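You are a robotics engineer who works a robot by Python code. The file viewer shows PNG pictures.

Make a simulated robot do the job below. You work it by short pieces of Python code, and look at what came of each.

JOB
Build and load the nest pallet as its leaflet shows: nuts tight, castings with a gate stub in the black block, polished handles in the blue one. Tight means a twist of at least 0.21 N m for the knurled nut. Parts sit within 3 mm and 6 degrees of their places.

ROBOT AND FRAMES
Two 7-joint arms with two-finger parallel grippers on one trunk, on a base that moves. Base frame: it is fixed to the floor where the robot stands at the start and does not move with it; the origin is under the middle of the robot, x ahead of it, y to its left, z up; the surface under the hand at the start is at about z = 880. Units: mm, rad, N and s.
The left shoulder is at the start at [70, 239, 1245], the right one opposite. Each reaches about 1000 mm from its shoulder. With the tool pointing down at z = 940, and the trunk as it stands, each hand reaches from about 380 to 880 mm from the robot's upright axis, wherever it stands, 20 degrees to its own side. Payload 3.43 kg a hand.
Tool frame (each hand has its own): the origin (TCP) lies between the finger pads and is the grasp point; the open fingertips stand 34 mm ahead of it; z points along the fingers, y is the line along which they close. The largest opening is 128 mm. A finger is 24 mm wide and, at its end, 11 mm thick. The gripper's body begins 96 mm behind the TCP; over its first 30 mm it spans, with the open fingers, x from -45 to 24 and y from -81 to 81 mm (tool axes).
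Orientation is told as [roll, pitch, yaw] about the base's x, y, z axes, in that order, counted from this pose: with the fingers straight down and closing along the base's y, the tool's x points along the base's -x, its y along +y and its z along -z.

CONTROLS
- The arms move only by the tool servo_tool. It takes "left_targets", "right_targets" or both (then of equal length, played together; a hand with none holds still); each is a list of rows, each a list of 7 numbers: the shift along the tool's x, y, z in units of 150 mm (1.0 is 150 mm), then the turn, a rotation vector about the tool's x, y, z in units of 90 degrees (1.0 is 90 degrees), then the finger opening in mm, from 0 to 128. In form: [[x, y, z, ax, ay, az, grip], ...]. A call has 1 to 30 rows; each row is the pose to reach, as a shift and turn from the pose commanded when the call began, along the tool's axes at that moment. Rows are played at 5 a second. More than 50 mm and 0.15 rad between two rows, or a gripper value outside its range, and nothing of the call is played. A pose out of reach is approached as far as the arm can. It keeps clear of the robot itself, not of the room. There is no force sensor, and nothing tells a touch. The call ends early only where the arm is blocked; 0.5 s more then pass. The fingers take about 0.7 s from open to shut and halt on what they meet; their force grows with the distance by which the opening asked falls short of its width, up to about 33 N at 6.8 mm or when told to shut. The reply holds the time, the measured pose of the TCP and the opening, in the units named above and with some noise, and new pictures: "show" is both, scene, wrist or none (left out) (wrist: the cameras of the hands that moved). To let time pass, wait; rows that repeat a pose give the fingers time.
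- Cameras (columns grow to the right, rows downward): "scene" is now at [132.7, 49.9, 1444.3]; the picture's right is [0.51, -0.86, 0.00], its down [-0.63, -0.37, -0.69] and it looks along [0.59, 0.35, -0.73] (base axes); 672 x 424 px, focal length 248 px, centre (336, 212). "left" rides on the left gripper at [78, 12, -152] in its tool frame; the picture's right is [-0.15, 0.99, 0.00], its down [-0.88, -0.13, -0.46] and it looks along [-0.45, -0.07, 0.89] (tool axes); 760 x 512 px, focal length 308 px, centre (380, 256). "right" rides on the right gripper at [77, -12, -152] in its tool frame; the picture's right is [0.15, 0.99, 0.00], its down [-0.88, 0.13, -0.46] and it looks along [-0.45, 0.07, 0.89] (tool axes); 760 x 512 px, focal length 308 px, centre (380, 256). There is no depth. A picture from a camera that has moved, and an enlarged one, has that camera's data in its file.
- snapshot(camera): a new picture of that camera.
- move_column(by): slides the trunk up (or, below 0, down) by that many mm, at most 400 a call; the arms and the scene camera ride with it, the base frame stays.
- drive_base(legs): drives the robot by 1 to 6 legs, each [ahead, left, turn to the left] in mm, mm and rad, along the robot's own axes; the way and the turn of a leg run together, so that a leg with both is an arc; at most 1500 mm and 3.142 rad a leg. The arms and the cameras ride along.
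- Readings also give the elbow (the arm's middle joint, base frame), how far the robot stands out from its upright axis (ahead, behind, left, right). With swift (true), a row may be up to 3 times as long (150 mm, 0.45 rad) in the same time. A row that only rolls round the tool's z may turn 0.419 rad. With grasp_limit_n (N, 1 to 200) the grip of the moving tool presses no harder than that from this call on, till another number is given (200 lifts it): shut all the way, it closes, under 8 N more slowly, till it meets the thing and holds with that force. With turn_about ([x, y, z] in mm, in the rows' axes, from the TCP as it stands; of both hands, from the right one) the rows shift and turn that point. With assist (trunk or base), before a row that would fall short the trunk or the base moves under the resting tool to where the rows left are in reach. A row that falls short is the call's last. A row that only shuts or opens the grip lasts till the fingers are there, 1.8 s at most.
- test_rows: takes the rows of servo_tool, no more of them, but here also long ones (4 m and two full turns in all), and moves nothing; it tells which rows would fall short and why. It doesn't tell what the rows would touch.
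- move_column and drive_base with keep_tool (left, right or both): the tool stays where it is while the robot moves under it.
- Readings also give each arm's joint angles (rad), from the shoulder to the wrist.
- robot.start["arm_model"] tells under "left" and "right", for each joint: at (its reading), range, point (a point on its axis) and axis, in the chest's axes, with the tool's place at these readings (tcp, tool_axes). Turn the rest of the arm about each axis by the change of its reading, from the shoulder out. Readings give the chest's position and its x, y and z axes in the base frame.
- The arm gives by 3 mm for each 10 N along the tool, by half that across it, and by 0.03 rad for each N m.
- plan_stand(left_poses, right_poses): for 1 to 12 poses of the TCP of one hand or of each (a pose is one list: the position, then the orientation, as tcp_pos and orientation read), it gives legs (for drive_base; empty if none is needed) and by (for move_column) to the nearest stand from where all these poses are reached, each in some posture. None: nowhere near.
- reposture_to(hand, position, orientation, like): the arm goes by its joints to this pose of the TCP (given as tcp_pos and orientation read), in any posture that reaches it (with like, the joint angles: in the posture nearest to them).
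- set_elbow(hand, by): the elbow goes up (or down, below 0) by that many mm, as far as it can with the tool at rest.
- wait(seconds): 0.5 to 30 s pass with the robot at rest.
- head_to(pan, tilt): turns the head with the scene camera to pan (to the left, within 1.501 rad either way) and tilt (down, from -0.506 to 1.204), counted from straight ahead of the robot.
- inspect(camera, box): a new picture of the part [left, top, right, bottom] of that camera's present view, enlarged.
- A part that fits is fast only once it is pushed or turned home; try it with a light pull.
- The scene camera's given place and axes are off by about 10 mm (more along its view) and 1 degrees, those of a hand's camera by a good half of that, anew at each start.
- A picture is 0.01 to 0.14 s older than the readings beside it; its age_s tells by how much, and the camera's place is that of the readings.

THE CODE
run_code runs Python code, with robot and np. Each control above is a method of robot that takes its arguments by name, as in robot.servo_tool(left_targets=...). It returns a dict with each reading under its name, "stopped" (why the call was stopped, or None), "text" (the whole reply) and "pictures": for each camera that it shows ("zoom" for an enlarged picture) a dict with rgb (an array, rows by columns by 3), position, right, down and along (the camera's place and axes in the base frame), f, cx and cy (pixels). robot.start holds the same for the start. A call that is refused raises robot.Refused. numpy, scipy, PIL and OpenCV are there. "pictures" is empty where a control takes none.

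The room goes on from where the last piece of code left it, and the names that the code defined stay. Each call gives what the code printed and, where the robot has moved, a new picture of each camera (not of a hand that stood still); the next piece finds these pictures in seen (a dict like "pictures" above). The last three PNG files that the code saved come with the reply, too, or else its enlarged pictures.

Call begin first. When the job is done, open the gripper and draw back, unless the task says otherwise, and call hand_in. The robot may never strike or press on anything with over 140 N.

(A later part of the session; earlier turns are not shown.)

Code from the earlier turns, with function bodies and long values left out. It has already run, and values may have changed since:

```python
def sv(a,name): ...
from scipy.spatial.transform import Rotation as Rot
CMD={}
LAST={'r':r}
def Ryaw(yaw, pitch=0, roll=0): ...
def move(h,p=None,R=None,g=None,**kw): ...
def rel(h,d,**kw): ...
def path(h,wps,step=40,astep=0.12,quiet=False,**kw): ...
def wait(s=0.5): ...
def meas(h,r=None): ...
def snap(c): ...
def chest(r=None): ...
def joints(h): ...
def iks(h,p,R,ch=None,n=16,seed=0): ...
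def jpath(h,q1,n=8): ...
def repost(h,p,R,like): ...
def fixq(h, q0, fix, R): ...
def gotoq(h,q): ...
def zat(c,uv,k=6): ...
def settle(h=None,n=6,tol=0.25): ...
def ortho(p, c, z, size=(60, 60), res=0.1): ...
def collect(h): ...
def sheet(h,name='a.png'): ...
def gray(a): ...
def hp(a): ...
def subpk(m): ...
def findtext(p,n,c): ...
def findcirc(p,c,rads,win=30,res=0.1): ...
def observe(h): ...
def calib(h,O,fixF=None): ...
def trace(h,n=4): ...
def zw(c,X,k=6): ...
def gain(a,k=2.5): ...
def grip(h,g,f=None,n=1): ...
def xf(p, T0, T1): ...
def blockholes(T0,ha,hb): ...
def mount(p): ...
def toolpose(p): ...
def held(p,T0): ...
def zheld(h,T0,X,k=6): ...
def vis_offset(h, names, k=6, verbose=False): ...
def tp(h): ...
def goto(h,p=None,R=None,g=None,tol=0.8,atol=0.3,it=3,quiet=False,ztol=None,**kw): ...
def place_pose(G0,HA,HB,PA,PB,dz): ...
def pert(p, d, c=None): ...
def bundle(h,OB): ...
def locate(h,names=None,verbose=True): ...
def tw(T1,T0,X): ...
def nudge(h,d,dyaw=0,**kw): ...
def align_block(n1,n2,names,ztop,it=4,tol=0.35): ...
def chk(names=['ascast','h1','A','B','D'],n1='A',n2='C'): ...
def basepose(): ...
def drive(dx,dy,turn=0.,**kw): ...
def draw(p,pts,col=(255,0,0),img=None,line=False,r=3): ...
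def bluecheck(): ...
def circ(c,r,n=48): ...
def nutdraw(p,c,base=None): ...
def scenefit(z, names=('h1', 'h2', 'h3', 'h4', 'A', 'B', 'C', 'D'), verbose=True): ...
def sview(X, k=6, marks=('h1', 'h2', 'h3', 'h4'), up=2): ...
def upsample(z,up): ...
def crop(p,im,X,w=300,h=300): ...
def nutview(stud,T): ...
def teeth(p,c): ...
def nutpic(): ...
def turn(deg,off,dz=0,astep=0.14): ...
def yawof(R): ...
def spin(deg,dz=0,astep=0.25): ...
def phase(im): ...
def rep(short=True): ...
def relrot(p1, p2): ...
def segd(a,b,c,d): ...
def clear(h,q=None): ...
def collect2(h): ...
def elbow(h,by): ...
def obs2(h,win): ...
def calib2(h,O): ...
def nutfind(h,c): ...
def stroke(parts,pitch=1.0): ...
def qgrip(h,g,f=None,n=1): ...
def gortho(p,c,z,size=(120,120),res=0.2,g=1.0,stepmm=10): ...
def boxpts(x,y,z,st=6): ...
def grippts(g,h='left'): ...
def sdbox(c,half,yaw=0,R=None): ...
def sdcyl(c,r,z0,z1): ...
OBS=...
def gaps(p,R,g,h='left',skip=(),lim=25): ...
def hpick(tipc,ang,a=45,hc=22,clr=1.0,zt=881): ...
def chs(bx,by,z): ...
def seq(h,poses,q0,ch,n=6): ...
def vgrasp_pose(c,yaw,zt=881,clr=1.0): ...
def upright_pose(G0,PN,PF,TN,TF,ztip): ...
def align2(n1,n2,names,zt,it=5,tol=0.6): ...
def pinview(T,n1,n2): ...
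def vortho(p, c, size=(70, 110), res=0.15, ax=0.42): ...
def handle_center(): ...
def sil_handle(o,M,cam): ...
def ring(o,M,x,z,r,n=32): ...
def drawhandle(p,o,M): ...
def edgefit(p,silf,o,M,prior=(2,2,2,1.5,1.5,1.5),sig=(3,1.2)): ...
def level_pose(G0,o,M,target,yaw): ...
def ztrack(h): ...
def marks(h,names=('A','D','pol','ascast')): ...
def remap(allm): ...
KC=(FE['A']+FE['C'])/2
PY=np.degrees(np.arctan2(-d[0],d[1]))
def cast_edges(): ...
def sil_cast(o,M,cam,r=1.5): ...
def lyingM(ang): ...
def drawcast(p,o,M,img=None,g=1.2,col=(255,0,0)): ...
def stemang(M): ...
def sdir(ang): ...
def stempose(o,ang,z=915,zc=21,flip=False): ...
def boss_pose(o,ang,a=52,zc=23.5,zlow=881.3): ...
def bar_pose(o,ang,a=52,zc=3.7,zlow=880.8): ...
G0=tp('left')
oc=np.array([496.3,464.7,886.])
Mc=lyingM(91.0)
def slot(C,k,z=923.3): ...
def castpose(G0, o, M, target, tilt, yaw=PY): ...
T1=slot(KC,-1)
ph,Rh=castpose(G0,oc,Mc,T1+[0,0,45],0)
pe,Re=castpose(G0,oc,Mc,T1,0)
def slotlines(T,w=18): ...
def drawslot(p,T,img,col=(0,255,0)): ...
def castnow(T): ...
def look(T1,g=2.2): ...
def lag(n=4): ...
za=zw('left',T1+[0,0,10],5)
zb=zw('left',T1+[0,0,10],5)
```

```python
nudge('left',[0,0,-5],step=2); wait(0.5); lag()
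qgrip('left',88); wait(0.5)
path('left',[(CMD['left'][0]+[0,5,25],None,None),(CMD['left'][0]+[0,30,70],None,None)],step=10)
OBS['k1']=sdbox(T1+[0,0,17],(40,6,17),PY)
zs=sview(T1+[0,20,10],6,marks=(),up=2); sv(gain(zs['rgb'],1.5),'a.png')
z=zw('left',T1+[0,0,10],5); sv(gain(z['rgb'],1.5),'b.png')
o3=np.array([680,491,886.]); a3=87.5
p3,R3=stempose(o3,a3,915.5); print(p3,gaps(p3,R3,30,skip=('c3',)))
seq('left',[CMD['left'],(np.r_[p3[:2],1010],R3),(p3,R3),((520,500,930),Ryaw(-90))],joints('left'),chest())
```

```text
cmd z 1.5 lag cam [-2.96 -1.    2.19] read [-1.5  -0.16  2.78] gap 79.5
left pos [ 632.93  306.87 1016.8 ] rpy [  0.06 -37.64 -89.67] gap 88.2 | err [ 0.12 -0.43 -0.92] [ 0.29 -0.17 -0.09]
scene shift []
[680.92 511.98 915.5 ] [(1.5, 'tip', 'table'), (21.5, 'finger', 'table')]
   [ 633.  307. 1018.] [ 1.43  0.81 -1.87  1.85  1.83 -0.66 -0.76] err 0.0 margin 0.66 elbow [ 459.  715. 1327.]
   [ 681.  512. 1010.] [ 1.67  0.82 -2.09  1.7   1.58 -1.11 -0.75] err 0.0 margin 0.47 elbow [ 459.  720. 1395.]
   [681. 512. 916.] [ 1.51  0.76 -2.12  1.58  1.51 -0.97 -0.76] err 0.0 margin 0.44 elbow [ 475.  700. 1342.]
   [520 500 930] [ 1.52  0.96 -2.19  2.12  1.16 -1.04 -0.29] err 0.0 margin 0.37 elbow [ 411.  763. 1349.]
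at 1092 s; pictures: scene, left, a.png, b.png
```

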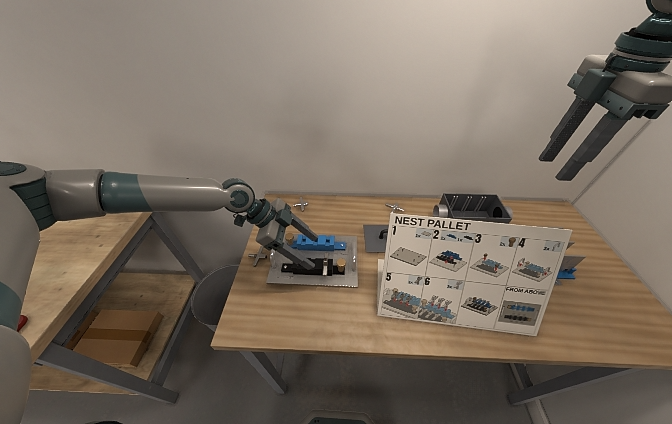

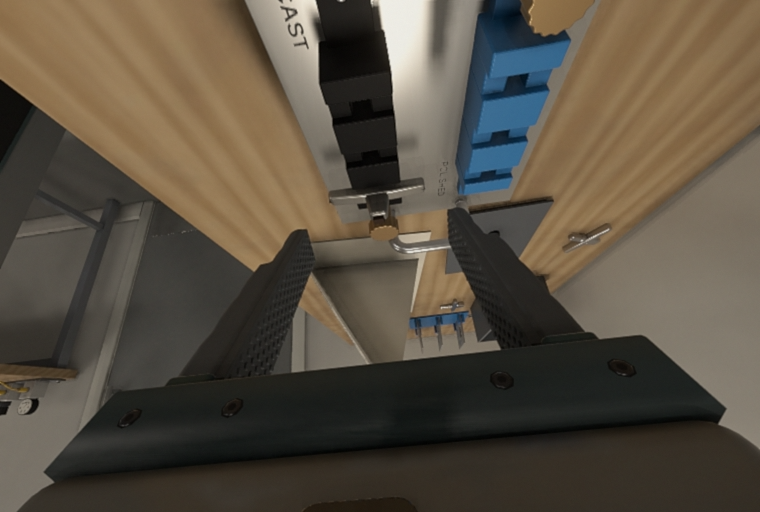

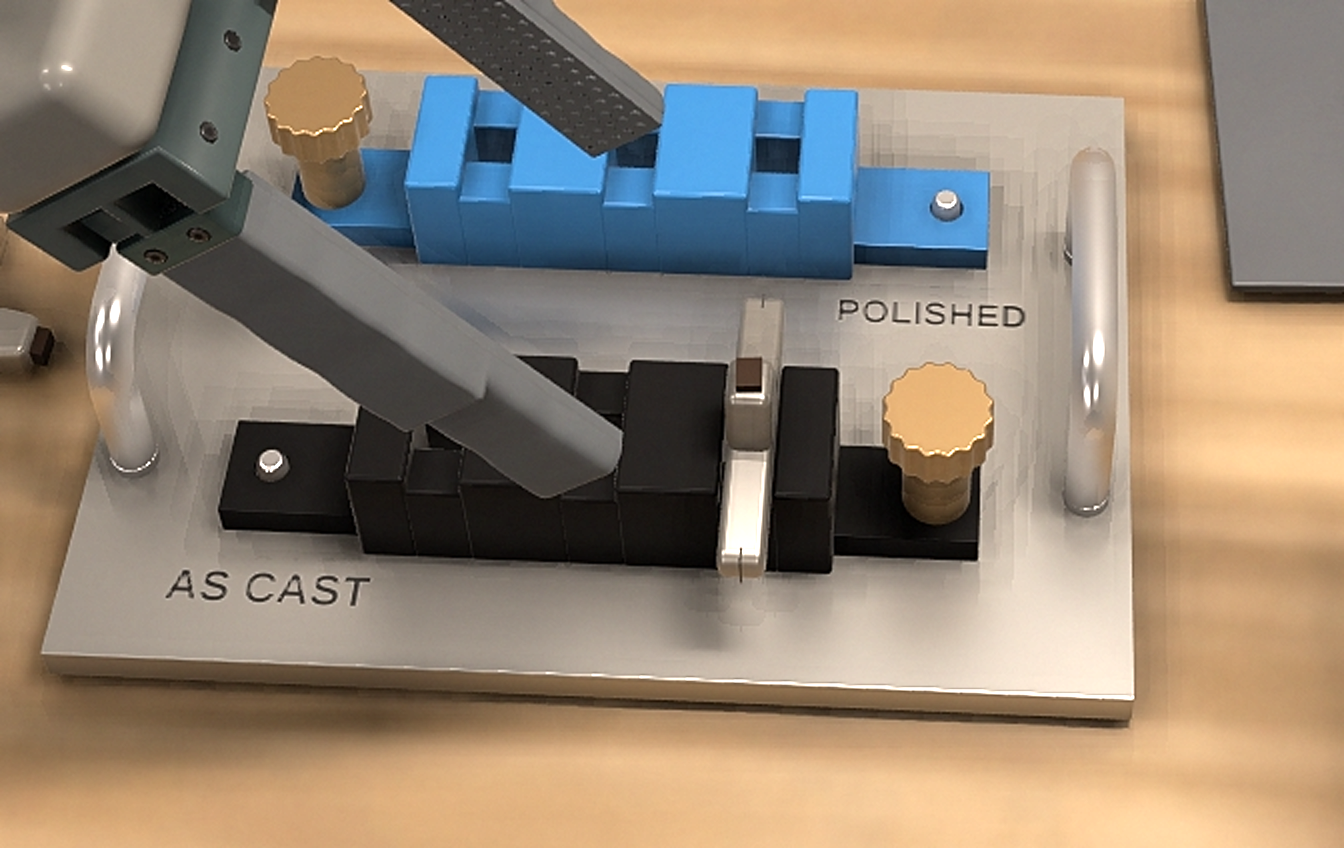

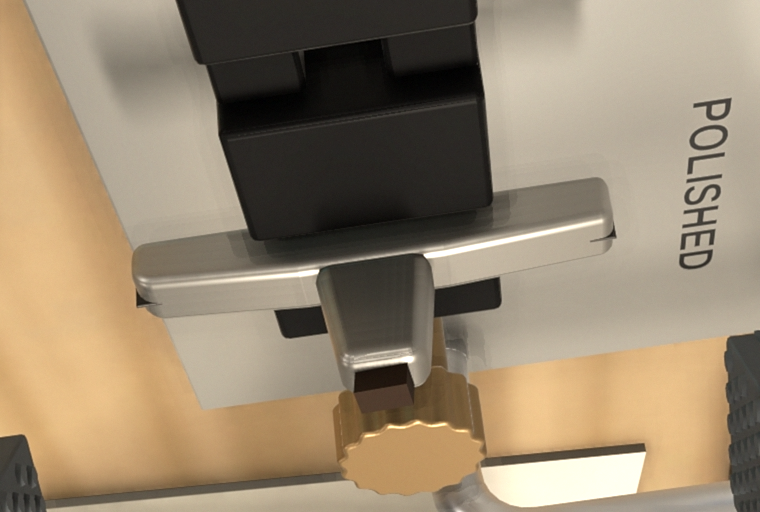

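```python
path('left',[(np.r_[p3[:2],1015],R3,50)],step=25)
goto('left',p3+[0,0,35],R3,50,step=15,it=2); print(joints('left'))
z=zw('left',o3,4)
sv(gortho(z,o3[:2],892,(100,100),0.125,1.1),'b.png')
```

```text
left pos [ 681.7   512.73 1016.1 ] rpy [  0.23   0.29 -92.3 ] gap 50.4 | err [0.78 0.75 1.1 ] [ 0.28 -0.24  0.2 ]
left at [681.33 512.55 950.07] camerr [ 0.42  0.57 -0.43] [ 0.19 -0.12  0.1 ] readerr [-0.35 -0.13 -0.6 ] gap 50.4 it 0
[ 1.54  0.79 -2.08  1.65  1.49 -1.04 -0.72]
at 1097 s; pictures: scene, left, b.png
```

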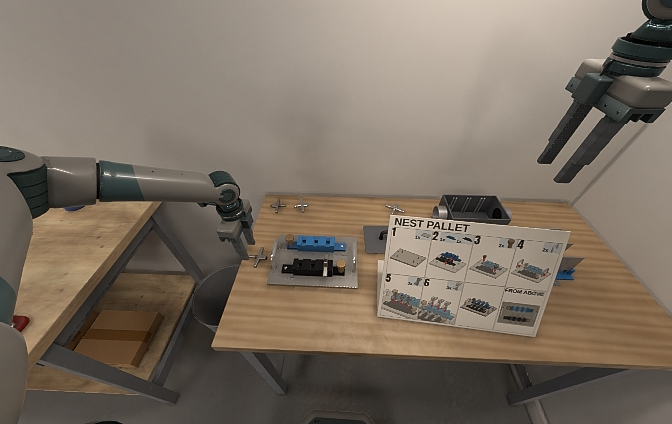

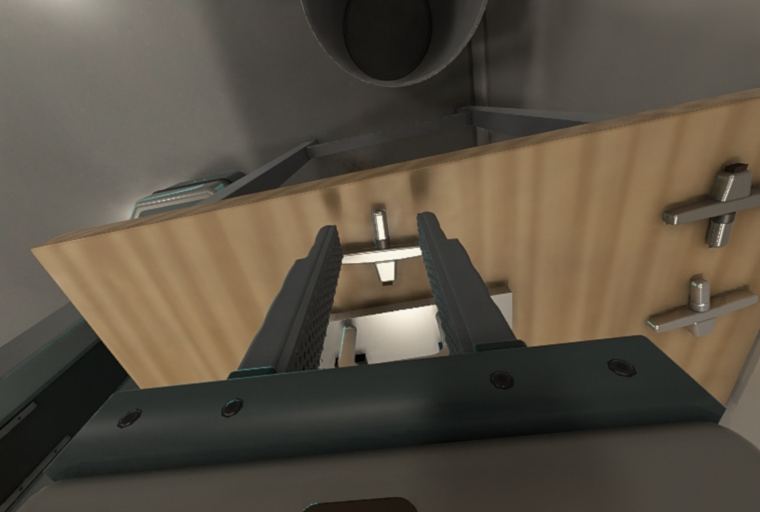

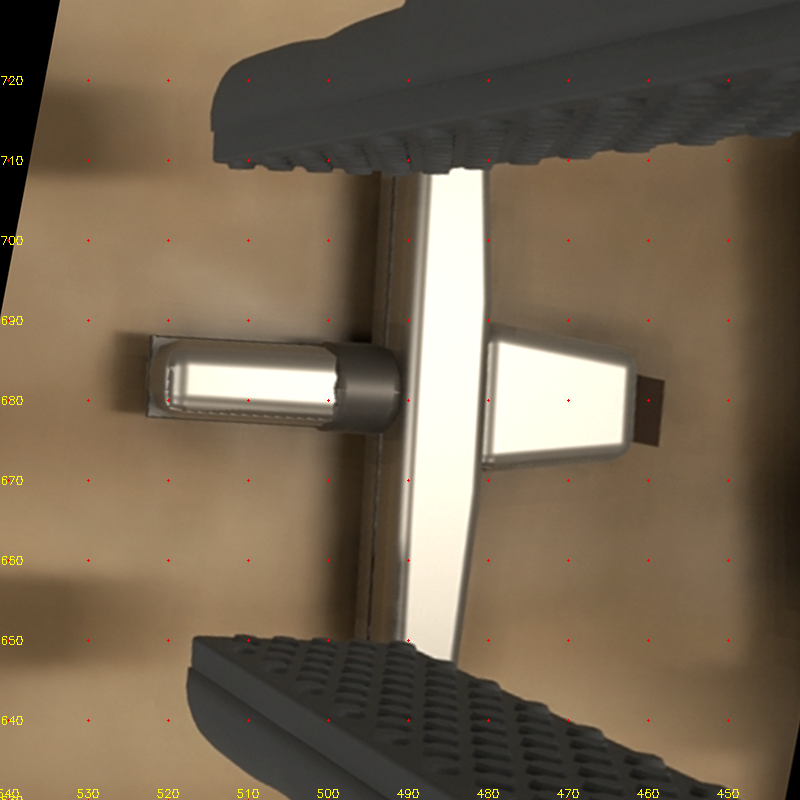

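```python
def stem_pick(o,ang,h='left',flip=False,z=915.3):
    p,R=stempose(o,ang,z=z,flip=flip)
    move(h,p+[0,0,8],R,26,step=12,quiet=True); goto(h,p,R,26,step=5,it=2)
    grip(h,0,f=7); qgrip(h,0,f=200); wait(0.5)
    g=LAST['r'][h+'_finger_gap']
    assert 7.5<g<11.5, g
    zg=meas(h)[0][2]
    rel(h,[0,0,20],step=5); return zg
ST=np.array([495,460,886.])
def stage(via=(),zg=916.0):
    ps,Rs=stempose(ST,90,z=zg)
    path('left',list(via)+[(ps+[0,0,18],Rs,None)],step=14,astep=0.1)
    g=LAST['r']['left_finger_gap']; assert 7.5<g<11.5, g
    goto('left',ps+[0,0,3],Rs,it=1,step=4)
    move('left',ps,Rs,step=2,quiet=True); wait(0.5)
    qgrip('left',30); wait(0.5)
    move('left',ps+[0,0,45],Rs,step=15,quiet=True)
    elbow('left',120)
    pb,Rb=bar_pose(ST,90)
    path('left',[(pb+[0,-5,45],Rb,96)],step=20,astep=0.12); print(joints('left'),clear('left'))
    goto('left',pb+[0,0,16],Rb,step=10,it=2)
    z=zw('left',ST+[0,-5,0],3.5); sv(gortho(z,ST[:2],892,(100,100),0.125,1.1),'b.png'); return z
zg=stem_pick(np.array([681,490.3,886]),86.6)
OBS.pop('c3',None)
z=stage(via=[((530,511,935),None,None)],zg=zg)
```

```text
left at [683.37 510.47 914.45] camerr [ 1.12 -0.79 -0.85] [-0.16 -0.08 -0.25] readerr [ 0.46 -1.19  0.1 ] gap 26.2 it 2
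left pos [682.46 510.27 914.  ] rpy [ -0.06   0.   -93.62] gap 9.7 | err [ 0.21 -1.   -1.3 ] [ 0.    0.06 -0.22]
left pos [682.61 510.11 934.6 ] rpy [  0.17   0.06 -93.68] gap 9.0 | err [ 0.37 -1.15 -0.7 ] [ 0.05 -0.18 -0.28]
left pos [494.77 482.29 930.5 ] rpy [  0.23  -0.06 -90.01] gap 9.0 | err [-0.23  1.29 -1.6 ] [-0.06 -0.23 -0.01]
left at [495.85 482.45 917.51] camerr [0.85 1.45 0.41] [ 0.01 -0.17 -0.04] readerr [-1.11  0.85  0.2 ] gap 9.0 it 1
elbow [ 450.91  731.82 1423.5 ] [ 1.79  0.82 -2.52  2.26  1.12 -0.89 -0.04] {'upper': 652, 'fore': 431, 'hand': 427, 'cam': 517}
left pos [494.96 431.19 957.5 ] rpy [ -0.06  51.85 -90.18] gap 96.5 | err [-0.04 -0.7   1.31] [-0.15  0.04 -0.14]
[ 1.46  0.24 -2.29  2.    1.4  -1.82  0.32] {'upper': 460, 'fore': 233, 'hand': 233, 'cam': 329}
left at [495.28 436.22 928.  ] camerr [ 0.28 -0.68  0.82] [-0.16  0.09 -0.07] readerr [-1.23 -0.77  0.71] gap 96.5 it 1
at 1122 s; pictures: scene, left, b.png
```

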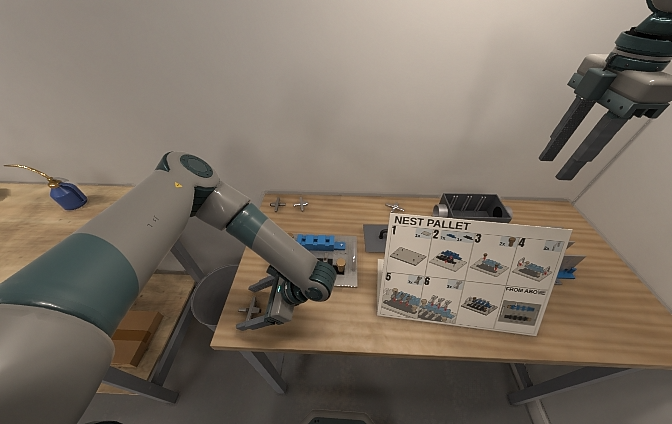

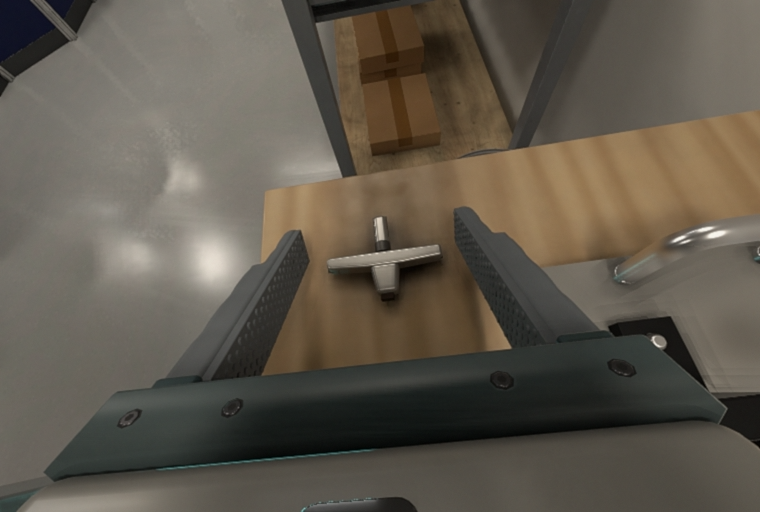

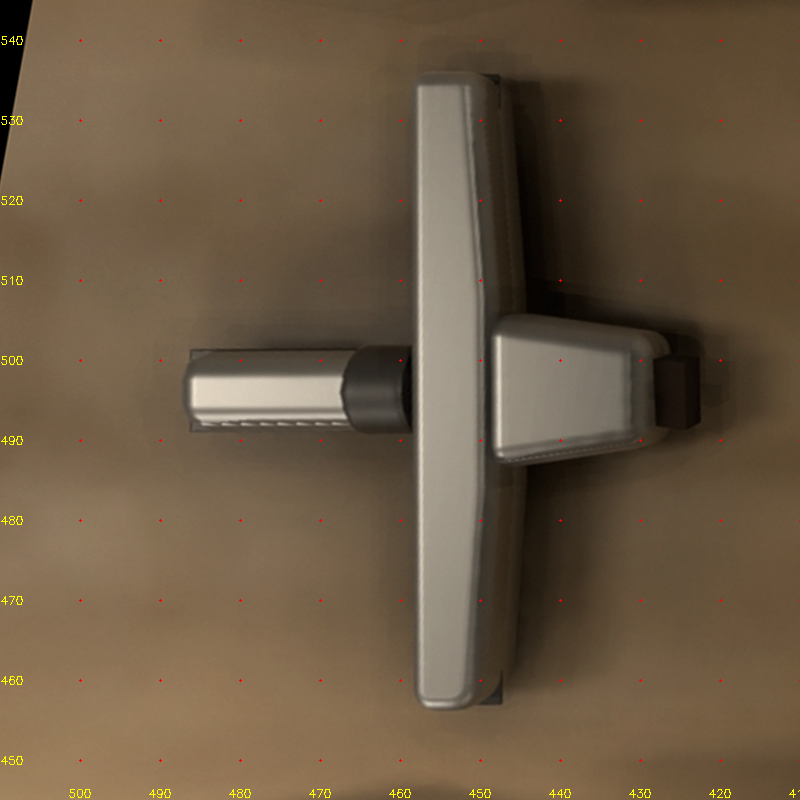

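```python
OC_T=G0[1].T@(oc-G0[0]); MC_T=G0[1].T@Mc; print('c4 in tool',OC_T)
def tpm(h='left',n=4):
    T=[tp(h) for i in range(n)]; return np.mean([t[0] for t in T],0),Rot.from_matrix([t[1] for t in T]).mean().as_matrix()
def bar_pick(o,ang):
    global G0,oc,Mc
    pb,Rb=bar_pose(o,ang)
    move('left',pb+[0,0,5],Rb,90,step=6,quiet=True); goto('left',pb,Rb,90,step=3,it=2)
    grip('left',0,f=7); grip('left',0,f=20)
    g=LAST['r']['left_finger_gap']; assert 77<g<82, g
    G0=tpm(); oc=np.array(o,float); 
    yv=G0[1][:,1]; oc=oc+yv*(OC_T[1]-yv@(oc-G0[0])); oc[2]=886
    Mc=lyingM(np.degrees(np.arctan2(yv[1],yv[0]))+90)
    print('in tool',G0[1].T@(oc-G0[0]),'oc',oc,stemang(Mc))
    rel('left',[0,0,15],step=5); wait(0.5)
    z=zheld('left',G0,oc+[0,-3,0],3.5); sv(gortho(z,oc[:2],892,(100,80),0.16,1.1),'c.png')
def to_hover(T,dz=40,via=None):
    global ph,Rh,pe,Re
    W=[castpose(G0,oc,Mc,(oc[0],oc[1]-(90-t)/90*125,905+(90-t)/90*35),t) for t in np.linspace(90,0,16)]
    ph,Rh=castpose(G0,oc,Mc,T+[0,0,dz],0); pe,Re=castpose(G0,oc,Mc,T,0); print(gaps(pe,Re,86,lim=12))
    path('left',[(p,R,None) for p,R in W],step=30,astep=0.12,quiet=True)
    g=LAST['r']['left_finger_gap']; assert 77<g<82, g
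    wp=[(CMD['left'][0]+[0,0,55],None,None)]
    wp+=[(ph+[0,0,35],Rh,None)]
    path('left',wp,step=12,quiet=True)
    goto('left',ph,Rh,step=6,it=2); print(joints('left'))
bar_pick(np.array([496.3,458.7,886]),90.0)
T2=slot(KC,0); to_hover(T2); z,zs=look(T2,1.6)
```

```text
c4 in tool [-5.79  0.26 33.57]
left at [496.04 436.74 910.53] camerr [-0.26  1.14 -0.65] [-0.04  0.03  0.11] readerr [-0.1   0.87  1.51] gap 90.4 it 2
left pos [496.42 436.82 912.9 ] rpy [  0.06  51.68 -89.9 ] gap 79.9 | err [0.12 1.22 1.71] [-0.32 -0.04  0.06]
left pos [496.45 436.91 913.  ] rpy [  0.    51.68 -90.01] gap 79.5 | err [0.15 1.32 1.81] [-0.32  0.   -0.01]
in tool [-5.7   0.26 33.08] oc [496.62 458.7  886.  ] 90.08183421577637
left pos [496.14 436.6  926.2 ] rpy [  0.    51.68 -90.01] gap 79.5 | err [-0.16  1.    0.01] [-0.32  0.   -0.01]
[]
left at [633.46 318.56 985.8 ] camerr [1.49 0.84 0.02] [-0.12  0.34 -0.09] readerr [ 1.49 -0.17  0.02] gap 79.5 it 2
[ 1.4   0.81 -1.92  1.82  1.85 -0.61 -0.83]
cast at [ 1.32  0.79 40.07] tip [ 1.15  0.73 10.57] rot [-0.12  0.34  0.54]
scene shift []
at 1143 s; pictures: scene, left, c.png, a.png, b.png
```

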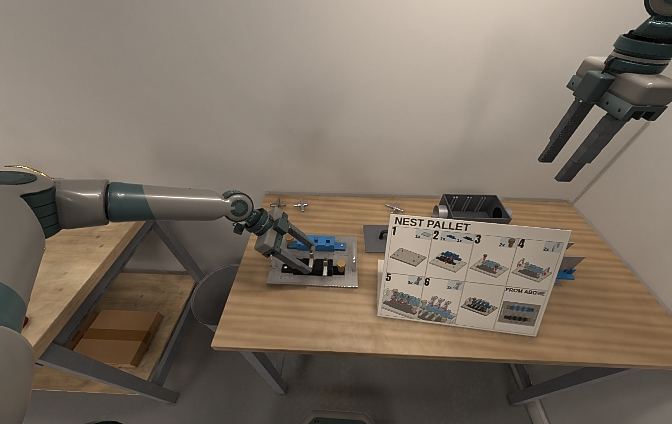

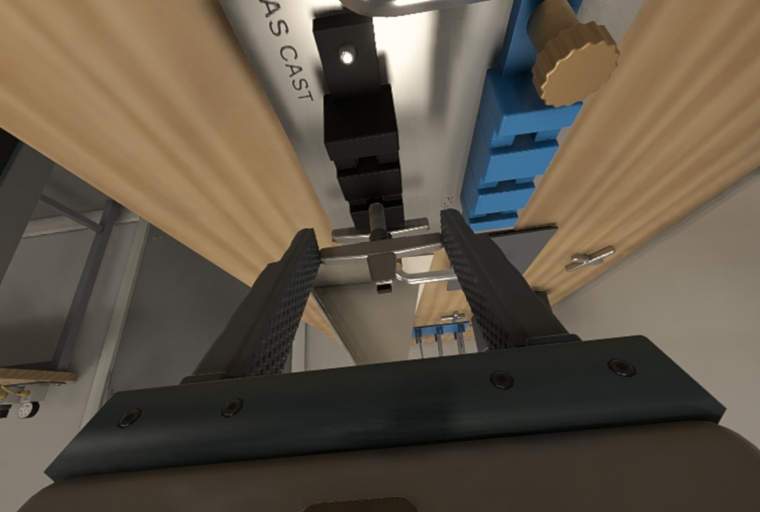

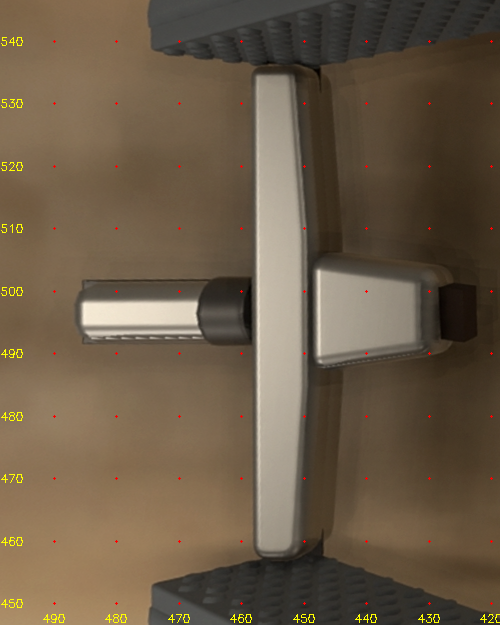

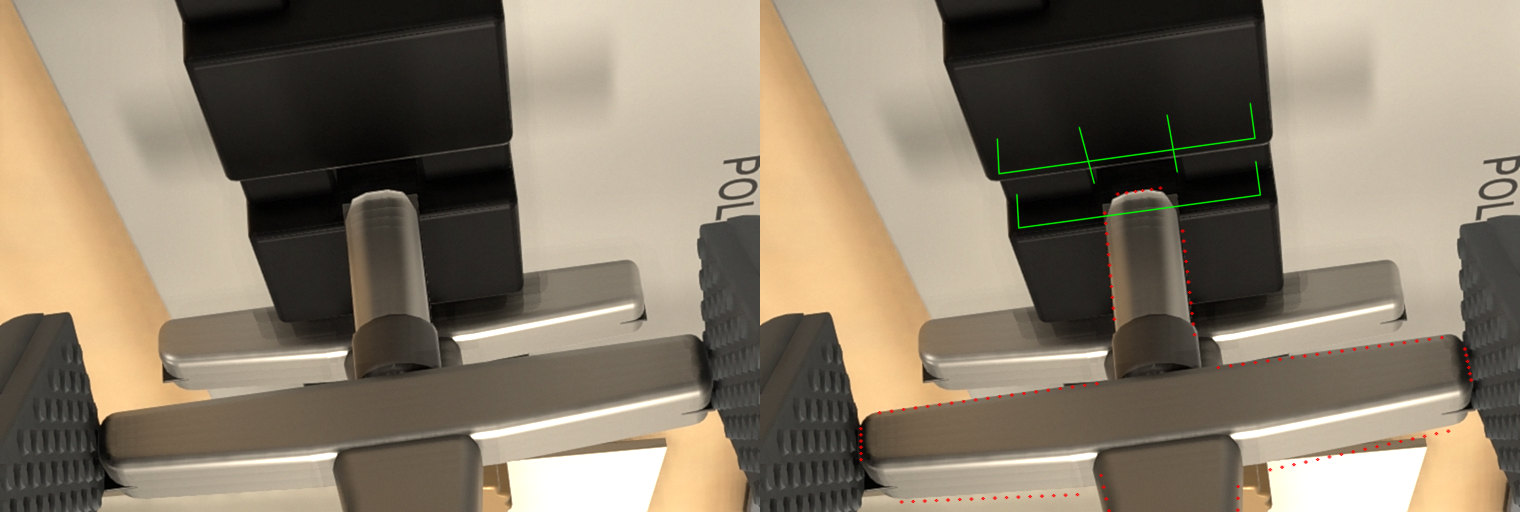

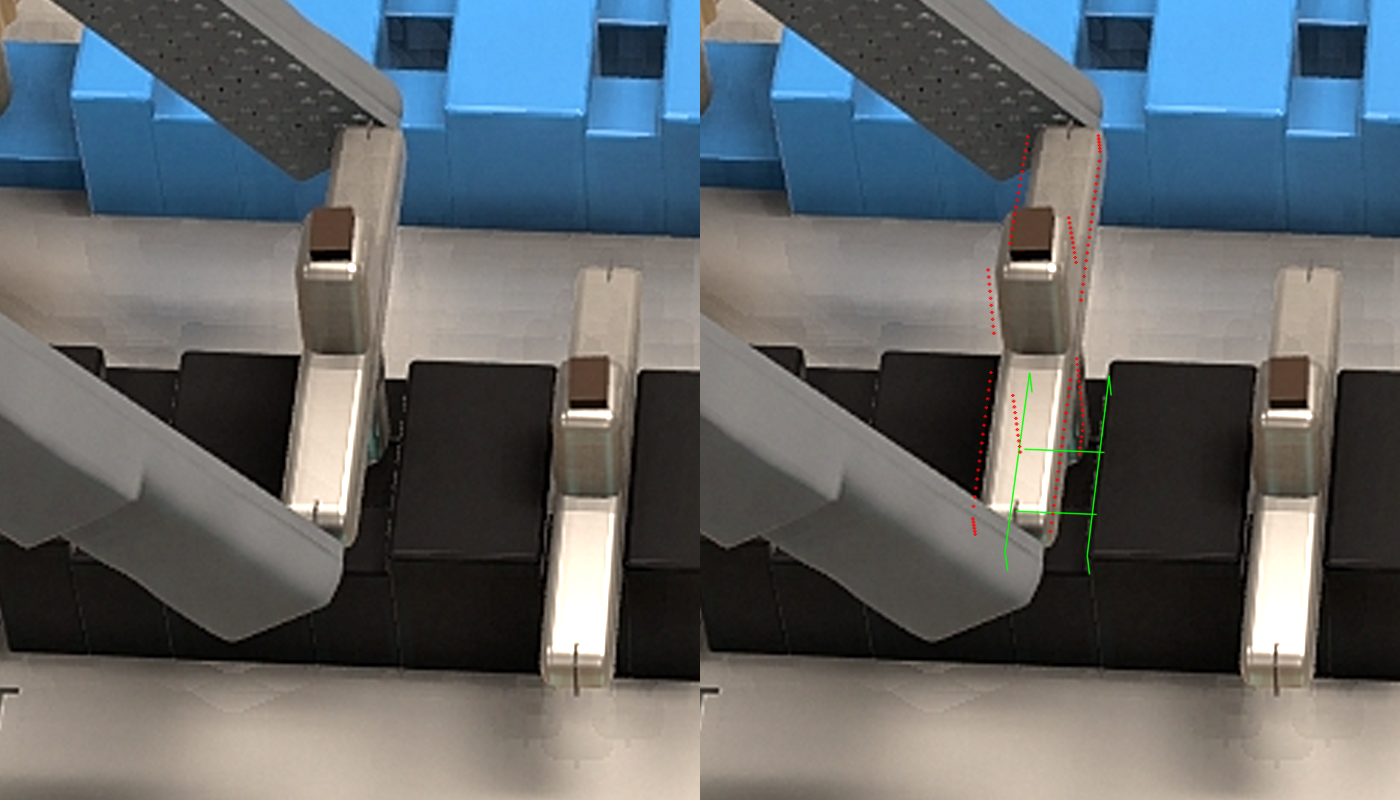

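```python
def lower(d0=(0,0),upto=0.5):
    nudge('left',[d0[0],d0[1],-8],step=3); wait(0.5); lag(2)
    nudge('left',[0,0,-8],step=2.5); wait(0.5); e=lag(2)
    if e[2]>2.8: print('early contact'); return False
    nudge('left',[0,0,-12],step=3); wait(0.5); e=lag(2)
    if e[2]>2.8: print('early contact'); return False
    while CMD['left'][0][2]-pe[2]>upto:
        nudge('left',[0,0,-3],step=1.5); wait(0.5); e=lag(3)
        if e[2]>2.5: break
    return True
lower((-0.3,0)); z,zs=look(T2,1.6)
```

```text
cmd z 32.0 lag cam [ 2.49 -0.31  0.67] read [ 1.63 -0.64  1.22] gap 79.5
cmd z 24.0 lag cam [ 2.97 -0.94  0.88] read [ 1.95 -0.96 -0.58] gap 79.5
cmd z 12.0 lag cam [ 2.8  -1.28 -0.14] read [0.88 0.56 0.92] gap 79.5
cmd z 9.0 lag cam [2.52 0.51 1.36] read [ 1.98 -1.18 -0.08] gap 79.5
cmd z 6.0 lag cam [ 1.49  0.12 -0.55] read [1.92 0.53 0.52] gap 79.5
cmd z 3.0 lag cam [ 2.3  -0.27  0.59] read [1.44 0.05 1.32] gap 79.5
cmd z 0.0 lag cam [2.14 0.16 3.62] read [1.48 0.15 4.12] gap 79.5
cast at [ 1.81 -0.01  3.81] tip [  1.82  -0.23 -25.69] rot [-0.44 -0.02  0.53]
scene shift []
at 1153 s; pictures: scene, left, a.png, b.png
```

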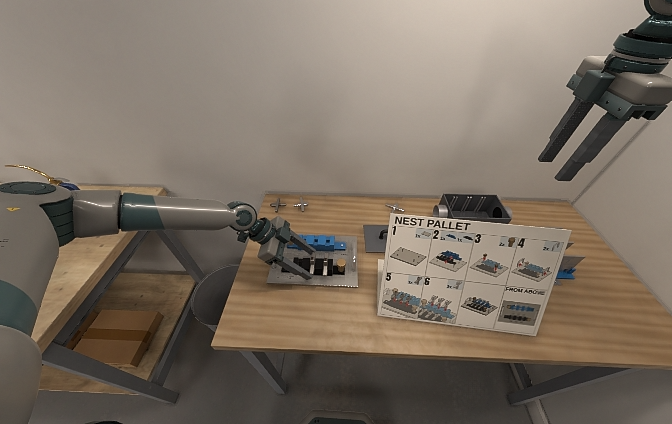

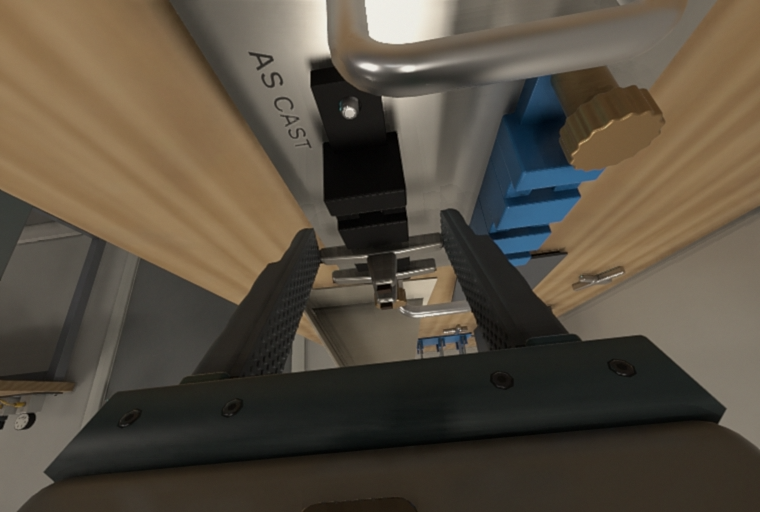

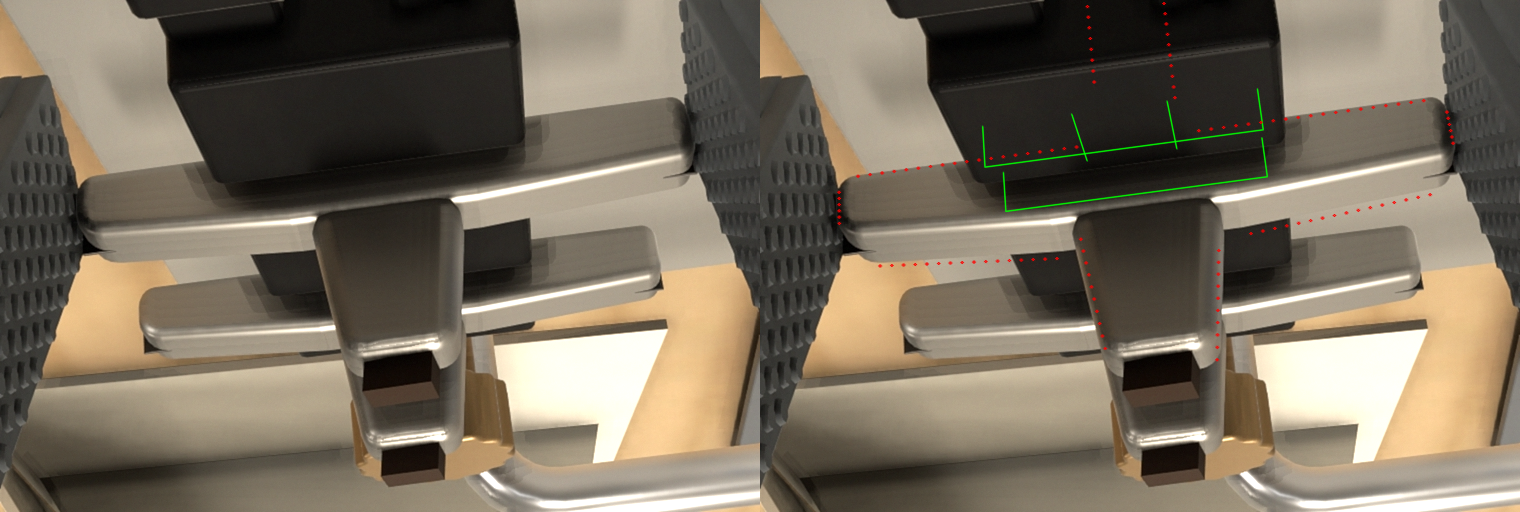

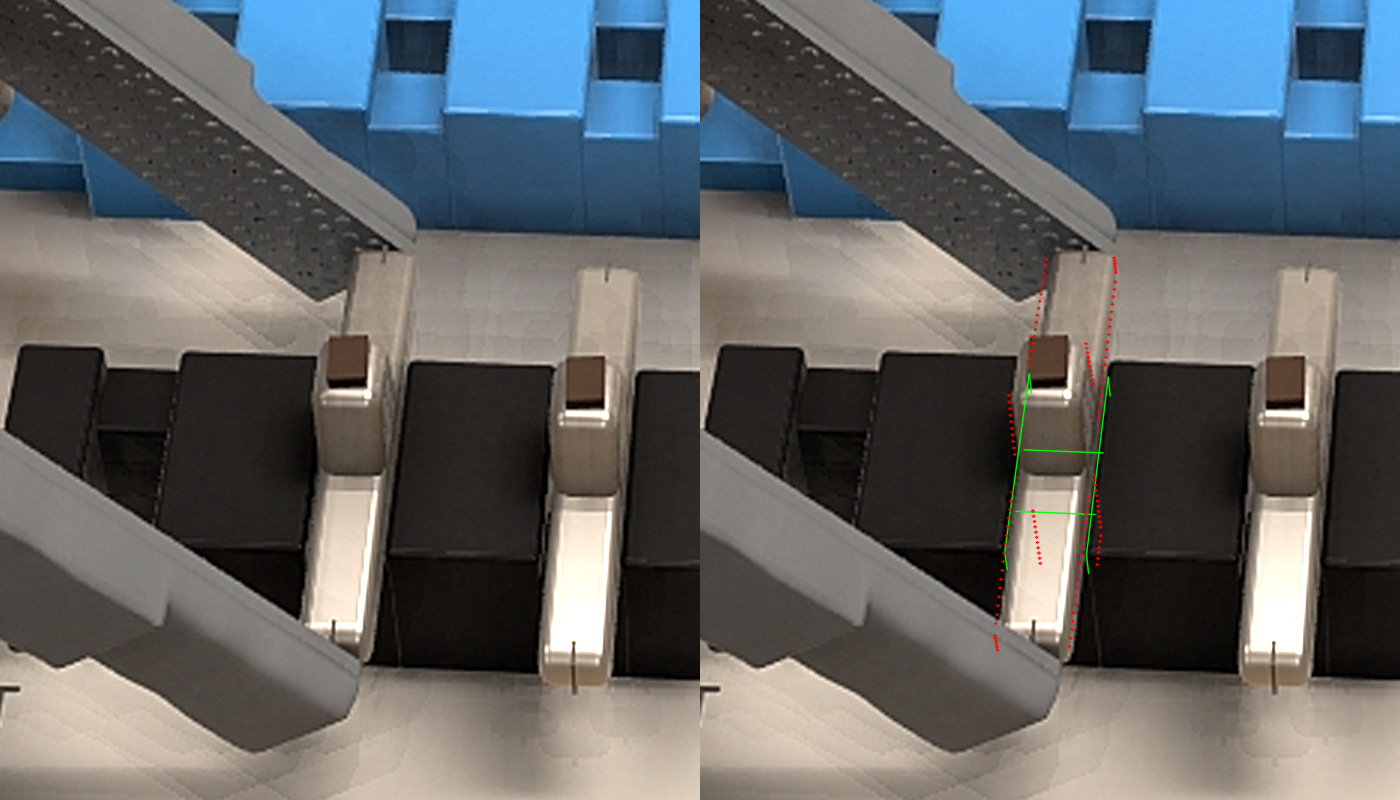

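```python
nudge('left',[0,0,5],step=2.5); nudge('left',[-2,0,0],step=1); wait(0.5); lag(3)
nudge('left',[0,0,-6],step=1.5); wait(0.5); lag(3)
z,zs=look(T2,1.6)
```

```text
cmd z 5.0 lag cam [ 2.08 -0.71 -1.73] read [ 1.83 -0.36 -1.08] gap 79.5
cmd z -1.0 lag cam [1.98 0.1  5.33] read [ 1.77 -0.23  4.52] gap 79.5
cast at [-0.27 -0.12  4.57] tip [ -0.18  -0.41 -24.93] rot [-0.56 -0.16  0.59]
scene shift []
at 1156 s; pictures: scene, a.png, b.png
```

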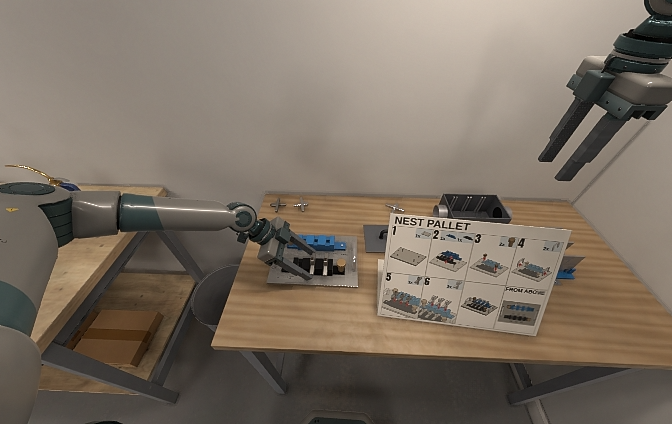

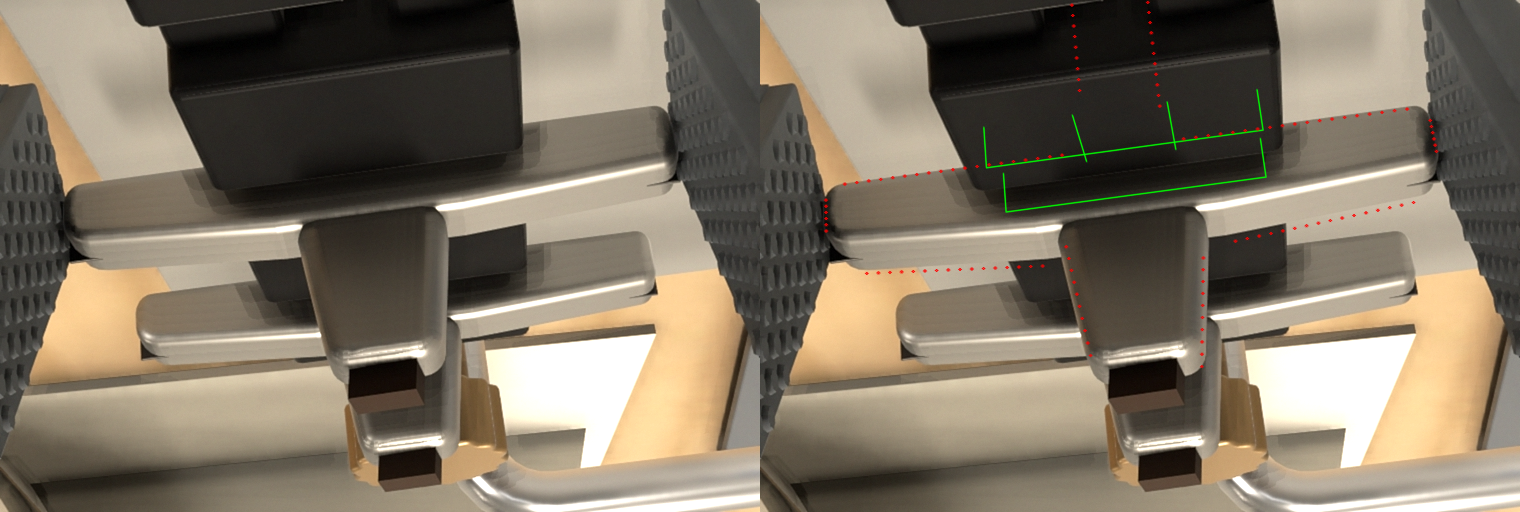

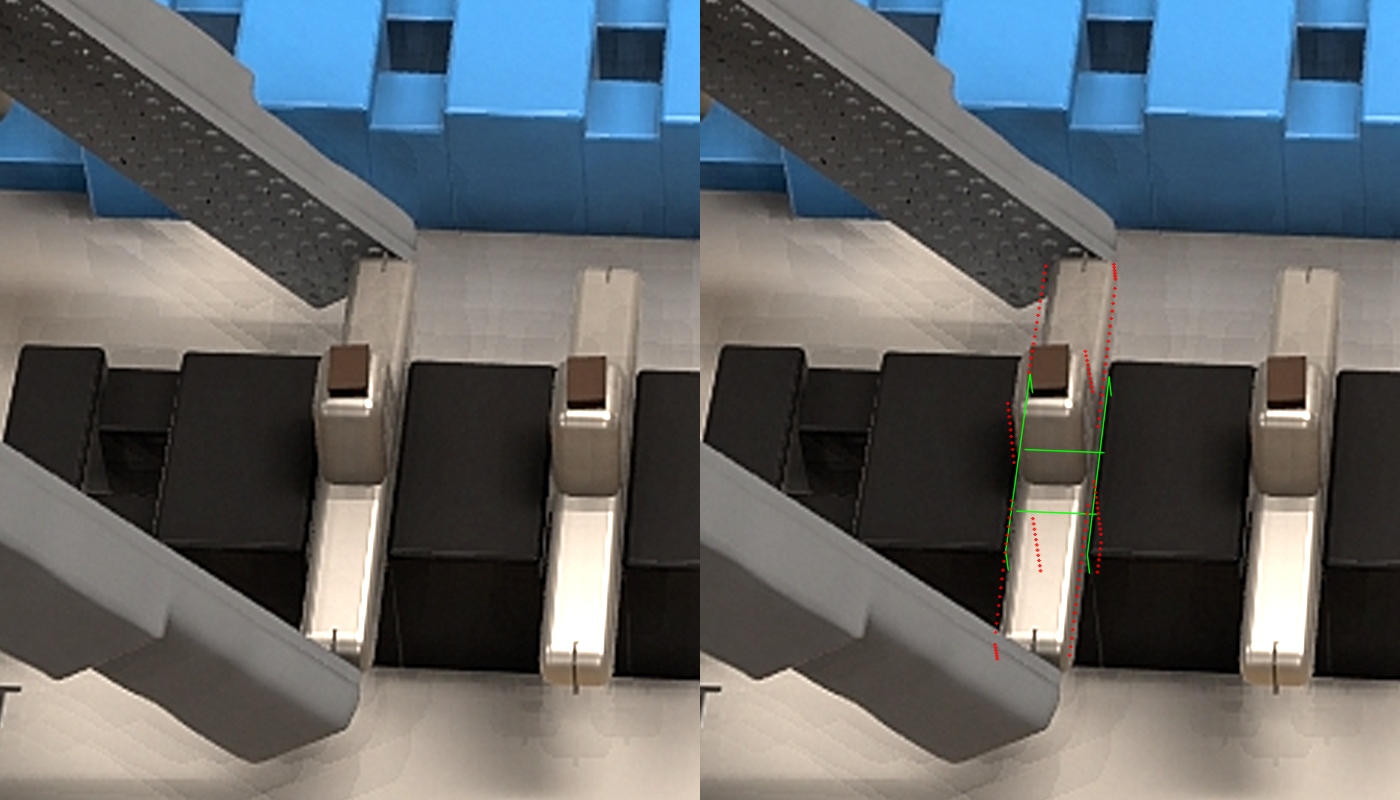

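```python
def release(g=88):
    nudge('left',[0,0,3],step=1.5); wait(0.5)
    qgrip('left',g); wait(0.5)
    path('left',[(CMD['left'][0]+[0,5,25],None,None),(CMD['left'][0]+[0,30,75],None,None)],step=10)
release()
OBS['k2']=sdbox(T2+[0,0,17],(40,6,17),PY)
zs=sview(T2+[0,0,10],6,marks=(),up=2); sv(gain(zs['rgb'],1.5),'a.png')
path('left',[((720,420,1030),Ryaw(-20),100)],step=30)
print(LAST['r']['stands out'],clear('right'))
drive(90,0)
print(clear('left'),clear('right'))
seq('left',[CMD['left'],((880,420,1010),Ryaw(0)),((900,440,960),Ryaw(90)),((927,440,915),Ryaw(90)),((830,480,935),Ryaw(90)),((800,490,935),Ryaw(0)),((760,510,935),Ryaw(-90))],joints('left'),chest())
goto('left',(880,420,1000),Ryaw(0),110,step=20,it=1)
z=zw('left',(930,415,886),2.5); sv(z['rgb'],'c.png'); sv(gortho(z,(950,415),892,(160,200),0.2,1.1),'b.png')
```

```text
left pos [ 631.43  346.18 1023.7 ] rpy [ -0.17 -37.93 -89.32] gap 88.4 | err [ 1.77 -1.55  0.92] [ 0.27  0.14 -0.04]
scene shift []
left pos [ 722.32  420.47 1030.  ] rpy [ -0.11   0.29 -20.05] gap 99.5 | err [2.32 0.47 0.  ] [-0.01  0.31 -0.05]
[705.0, 299.0, 538.0, 669.0] {'upper': 464, 'fore': 424, 'hand': 192, 'cam': 342}
base (array([166.07, 190.23]), np.float64(0.2864788975654119)) L [ 810.22  423.28 1029.16] R [ 721.59 -200.14 1336.31] out [703.0, 299.0, 538.0, 669.0]
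{'upper': 566, 'fore': 390, 'hand': 369, 'cam': 376} {'upper': 411, 'fore': 412, 'hand': 213, 'cam': 357}
   [ 810.  423. 1029.] [ 1.74  0.58 -2.17  1.59  1.73 -1.06  0.57] err 0.0 margin 0.39 elbow [ 607.  640. 1425.]
   [ 880  420 1010] [ 1.66  0.46 -2.15  1.27  1.83 -1.08  0.72] err 0.0 margin 0.4 elbow [ 632.  595. 1396.]
   [900 440 960] [ 1.61  0.39 -2.28  1.1   1.97 -0.98  2.14] err 0.0 margin 0.28 elbow [ 643.  569. 1373.]
   [927 440 915] [ 1.48  0.31 -2.24  0.84  2.01 -1.    2.  ] err 0.0 margin 0.29 elbow [ 649.  533. 1320.]
   [830 480 935] [ 1.66  0.53 -2.38  1.4   1.84 -0.84  2.29] err 0.0 margin 0.18 elbow [ 618.  626. 1390.]
   [800 490 935] [ 1.64  0.62 -2.32  1.52  1.7  -0.87  0.82] err 0.0 margin 0.2 elbow [ 599.  658. 1384.]
   [760 510 935] [ 1.66  0.72 -2.33  1.66  1.59 -0.87 -0.67] err 0.0 margin 0.24 elbow [ 575.  692. 1388.]
left at [880.5  420.26 999.24] camerr [ 0.5   0.26 -0.76] [ 0.08 -0.15 -0.02] readerr [ 1.6  -0.96 -1.9 ] gap 109.7 it 0
at 1170 s; pictures: scene, right, left, a.png, c.png, b.png
```

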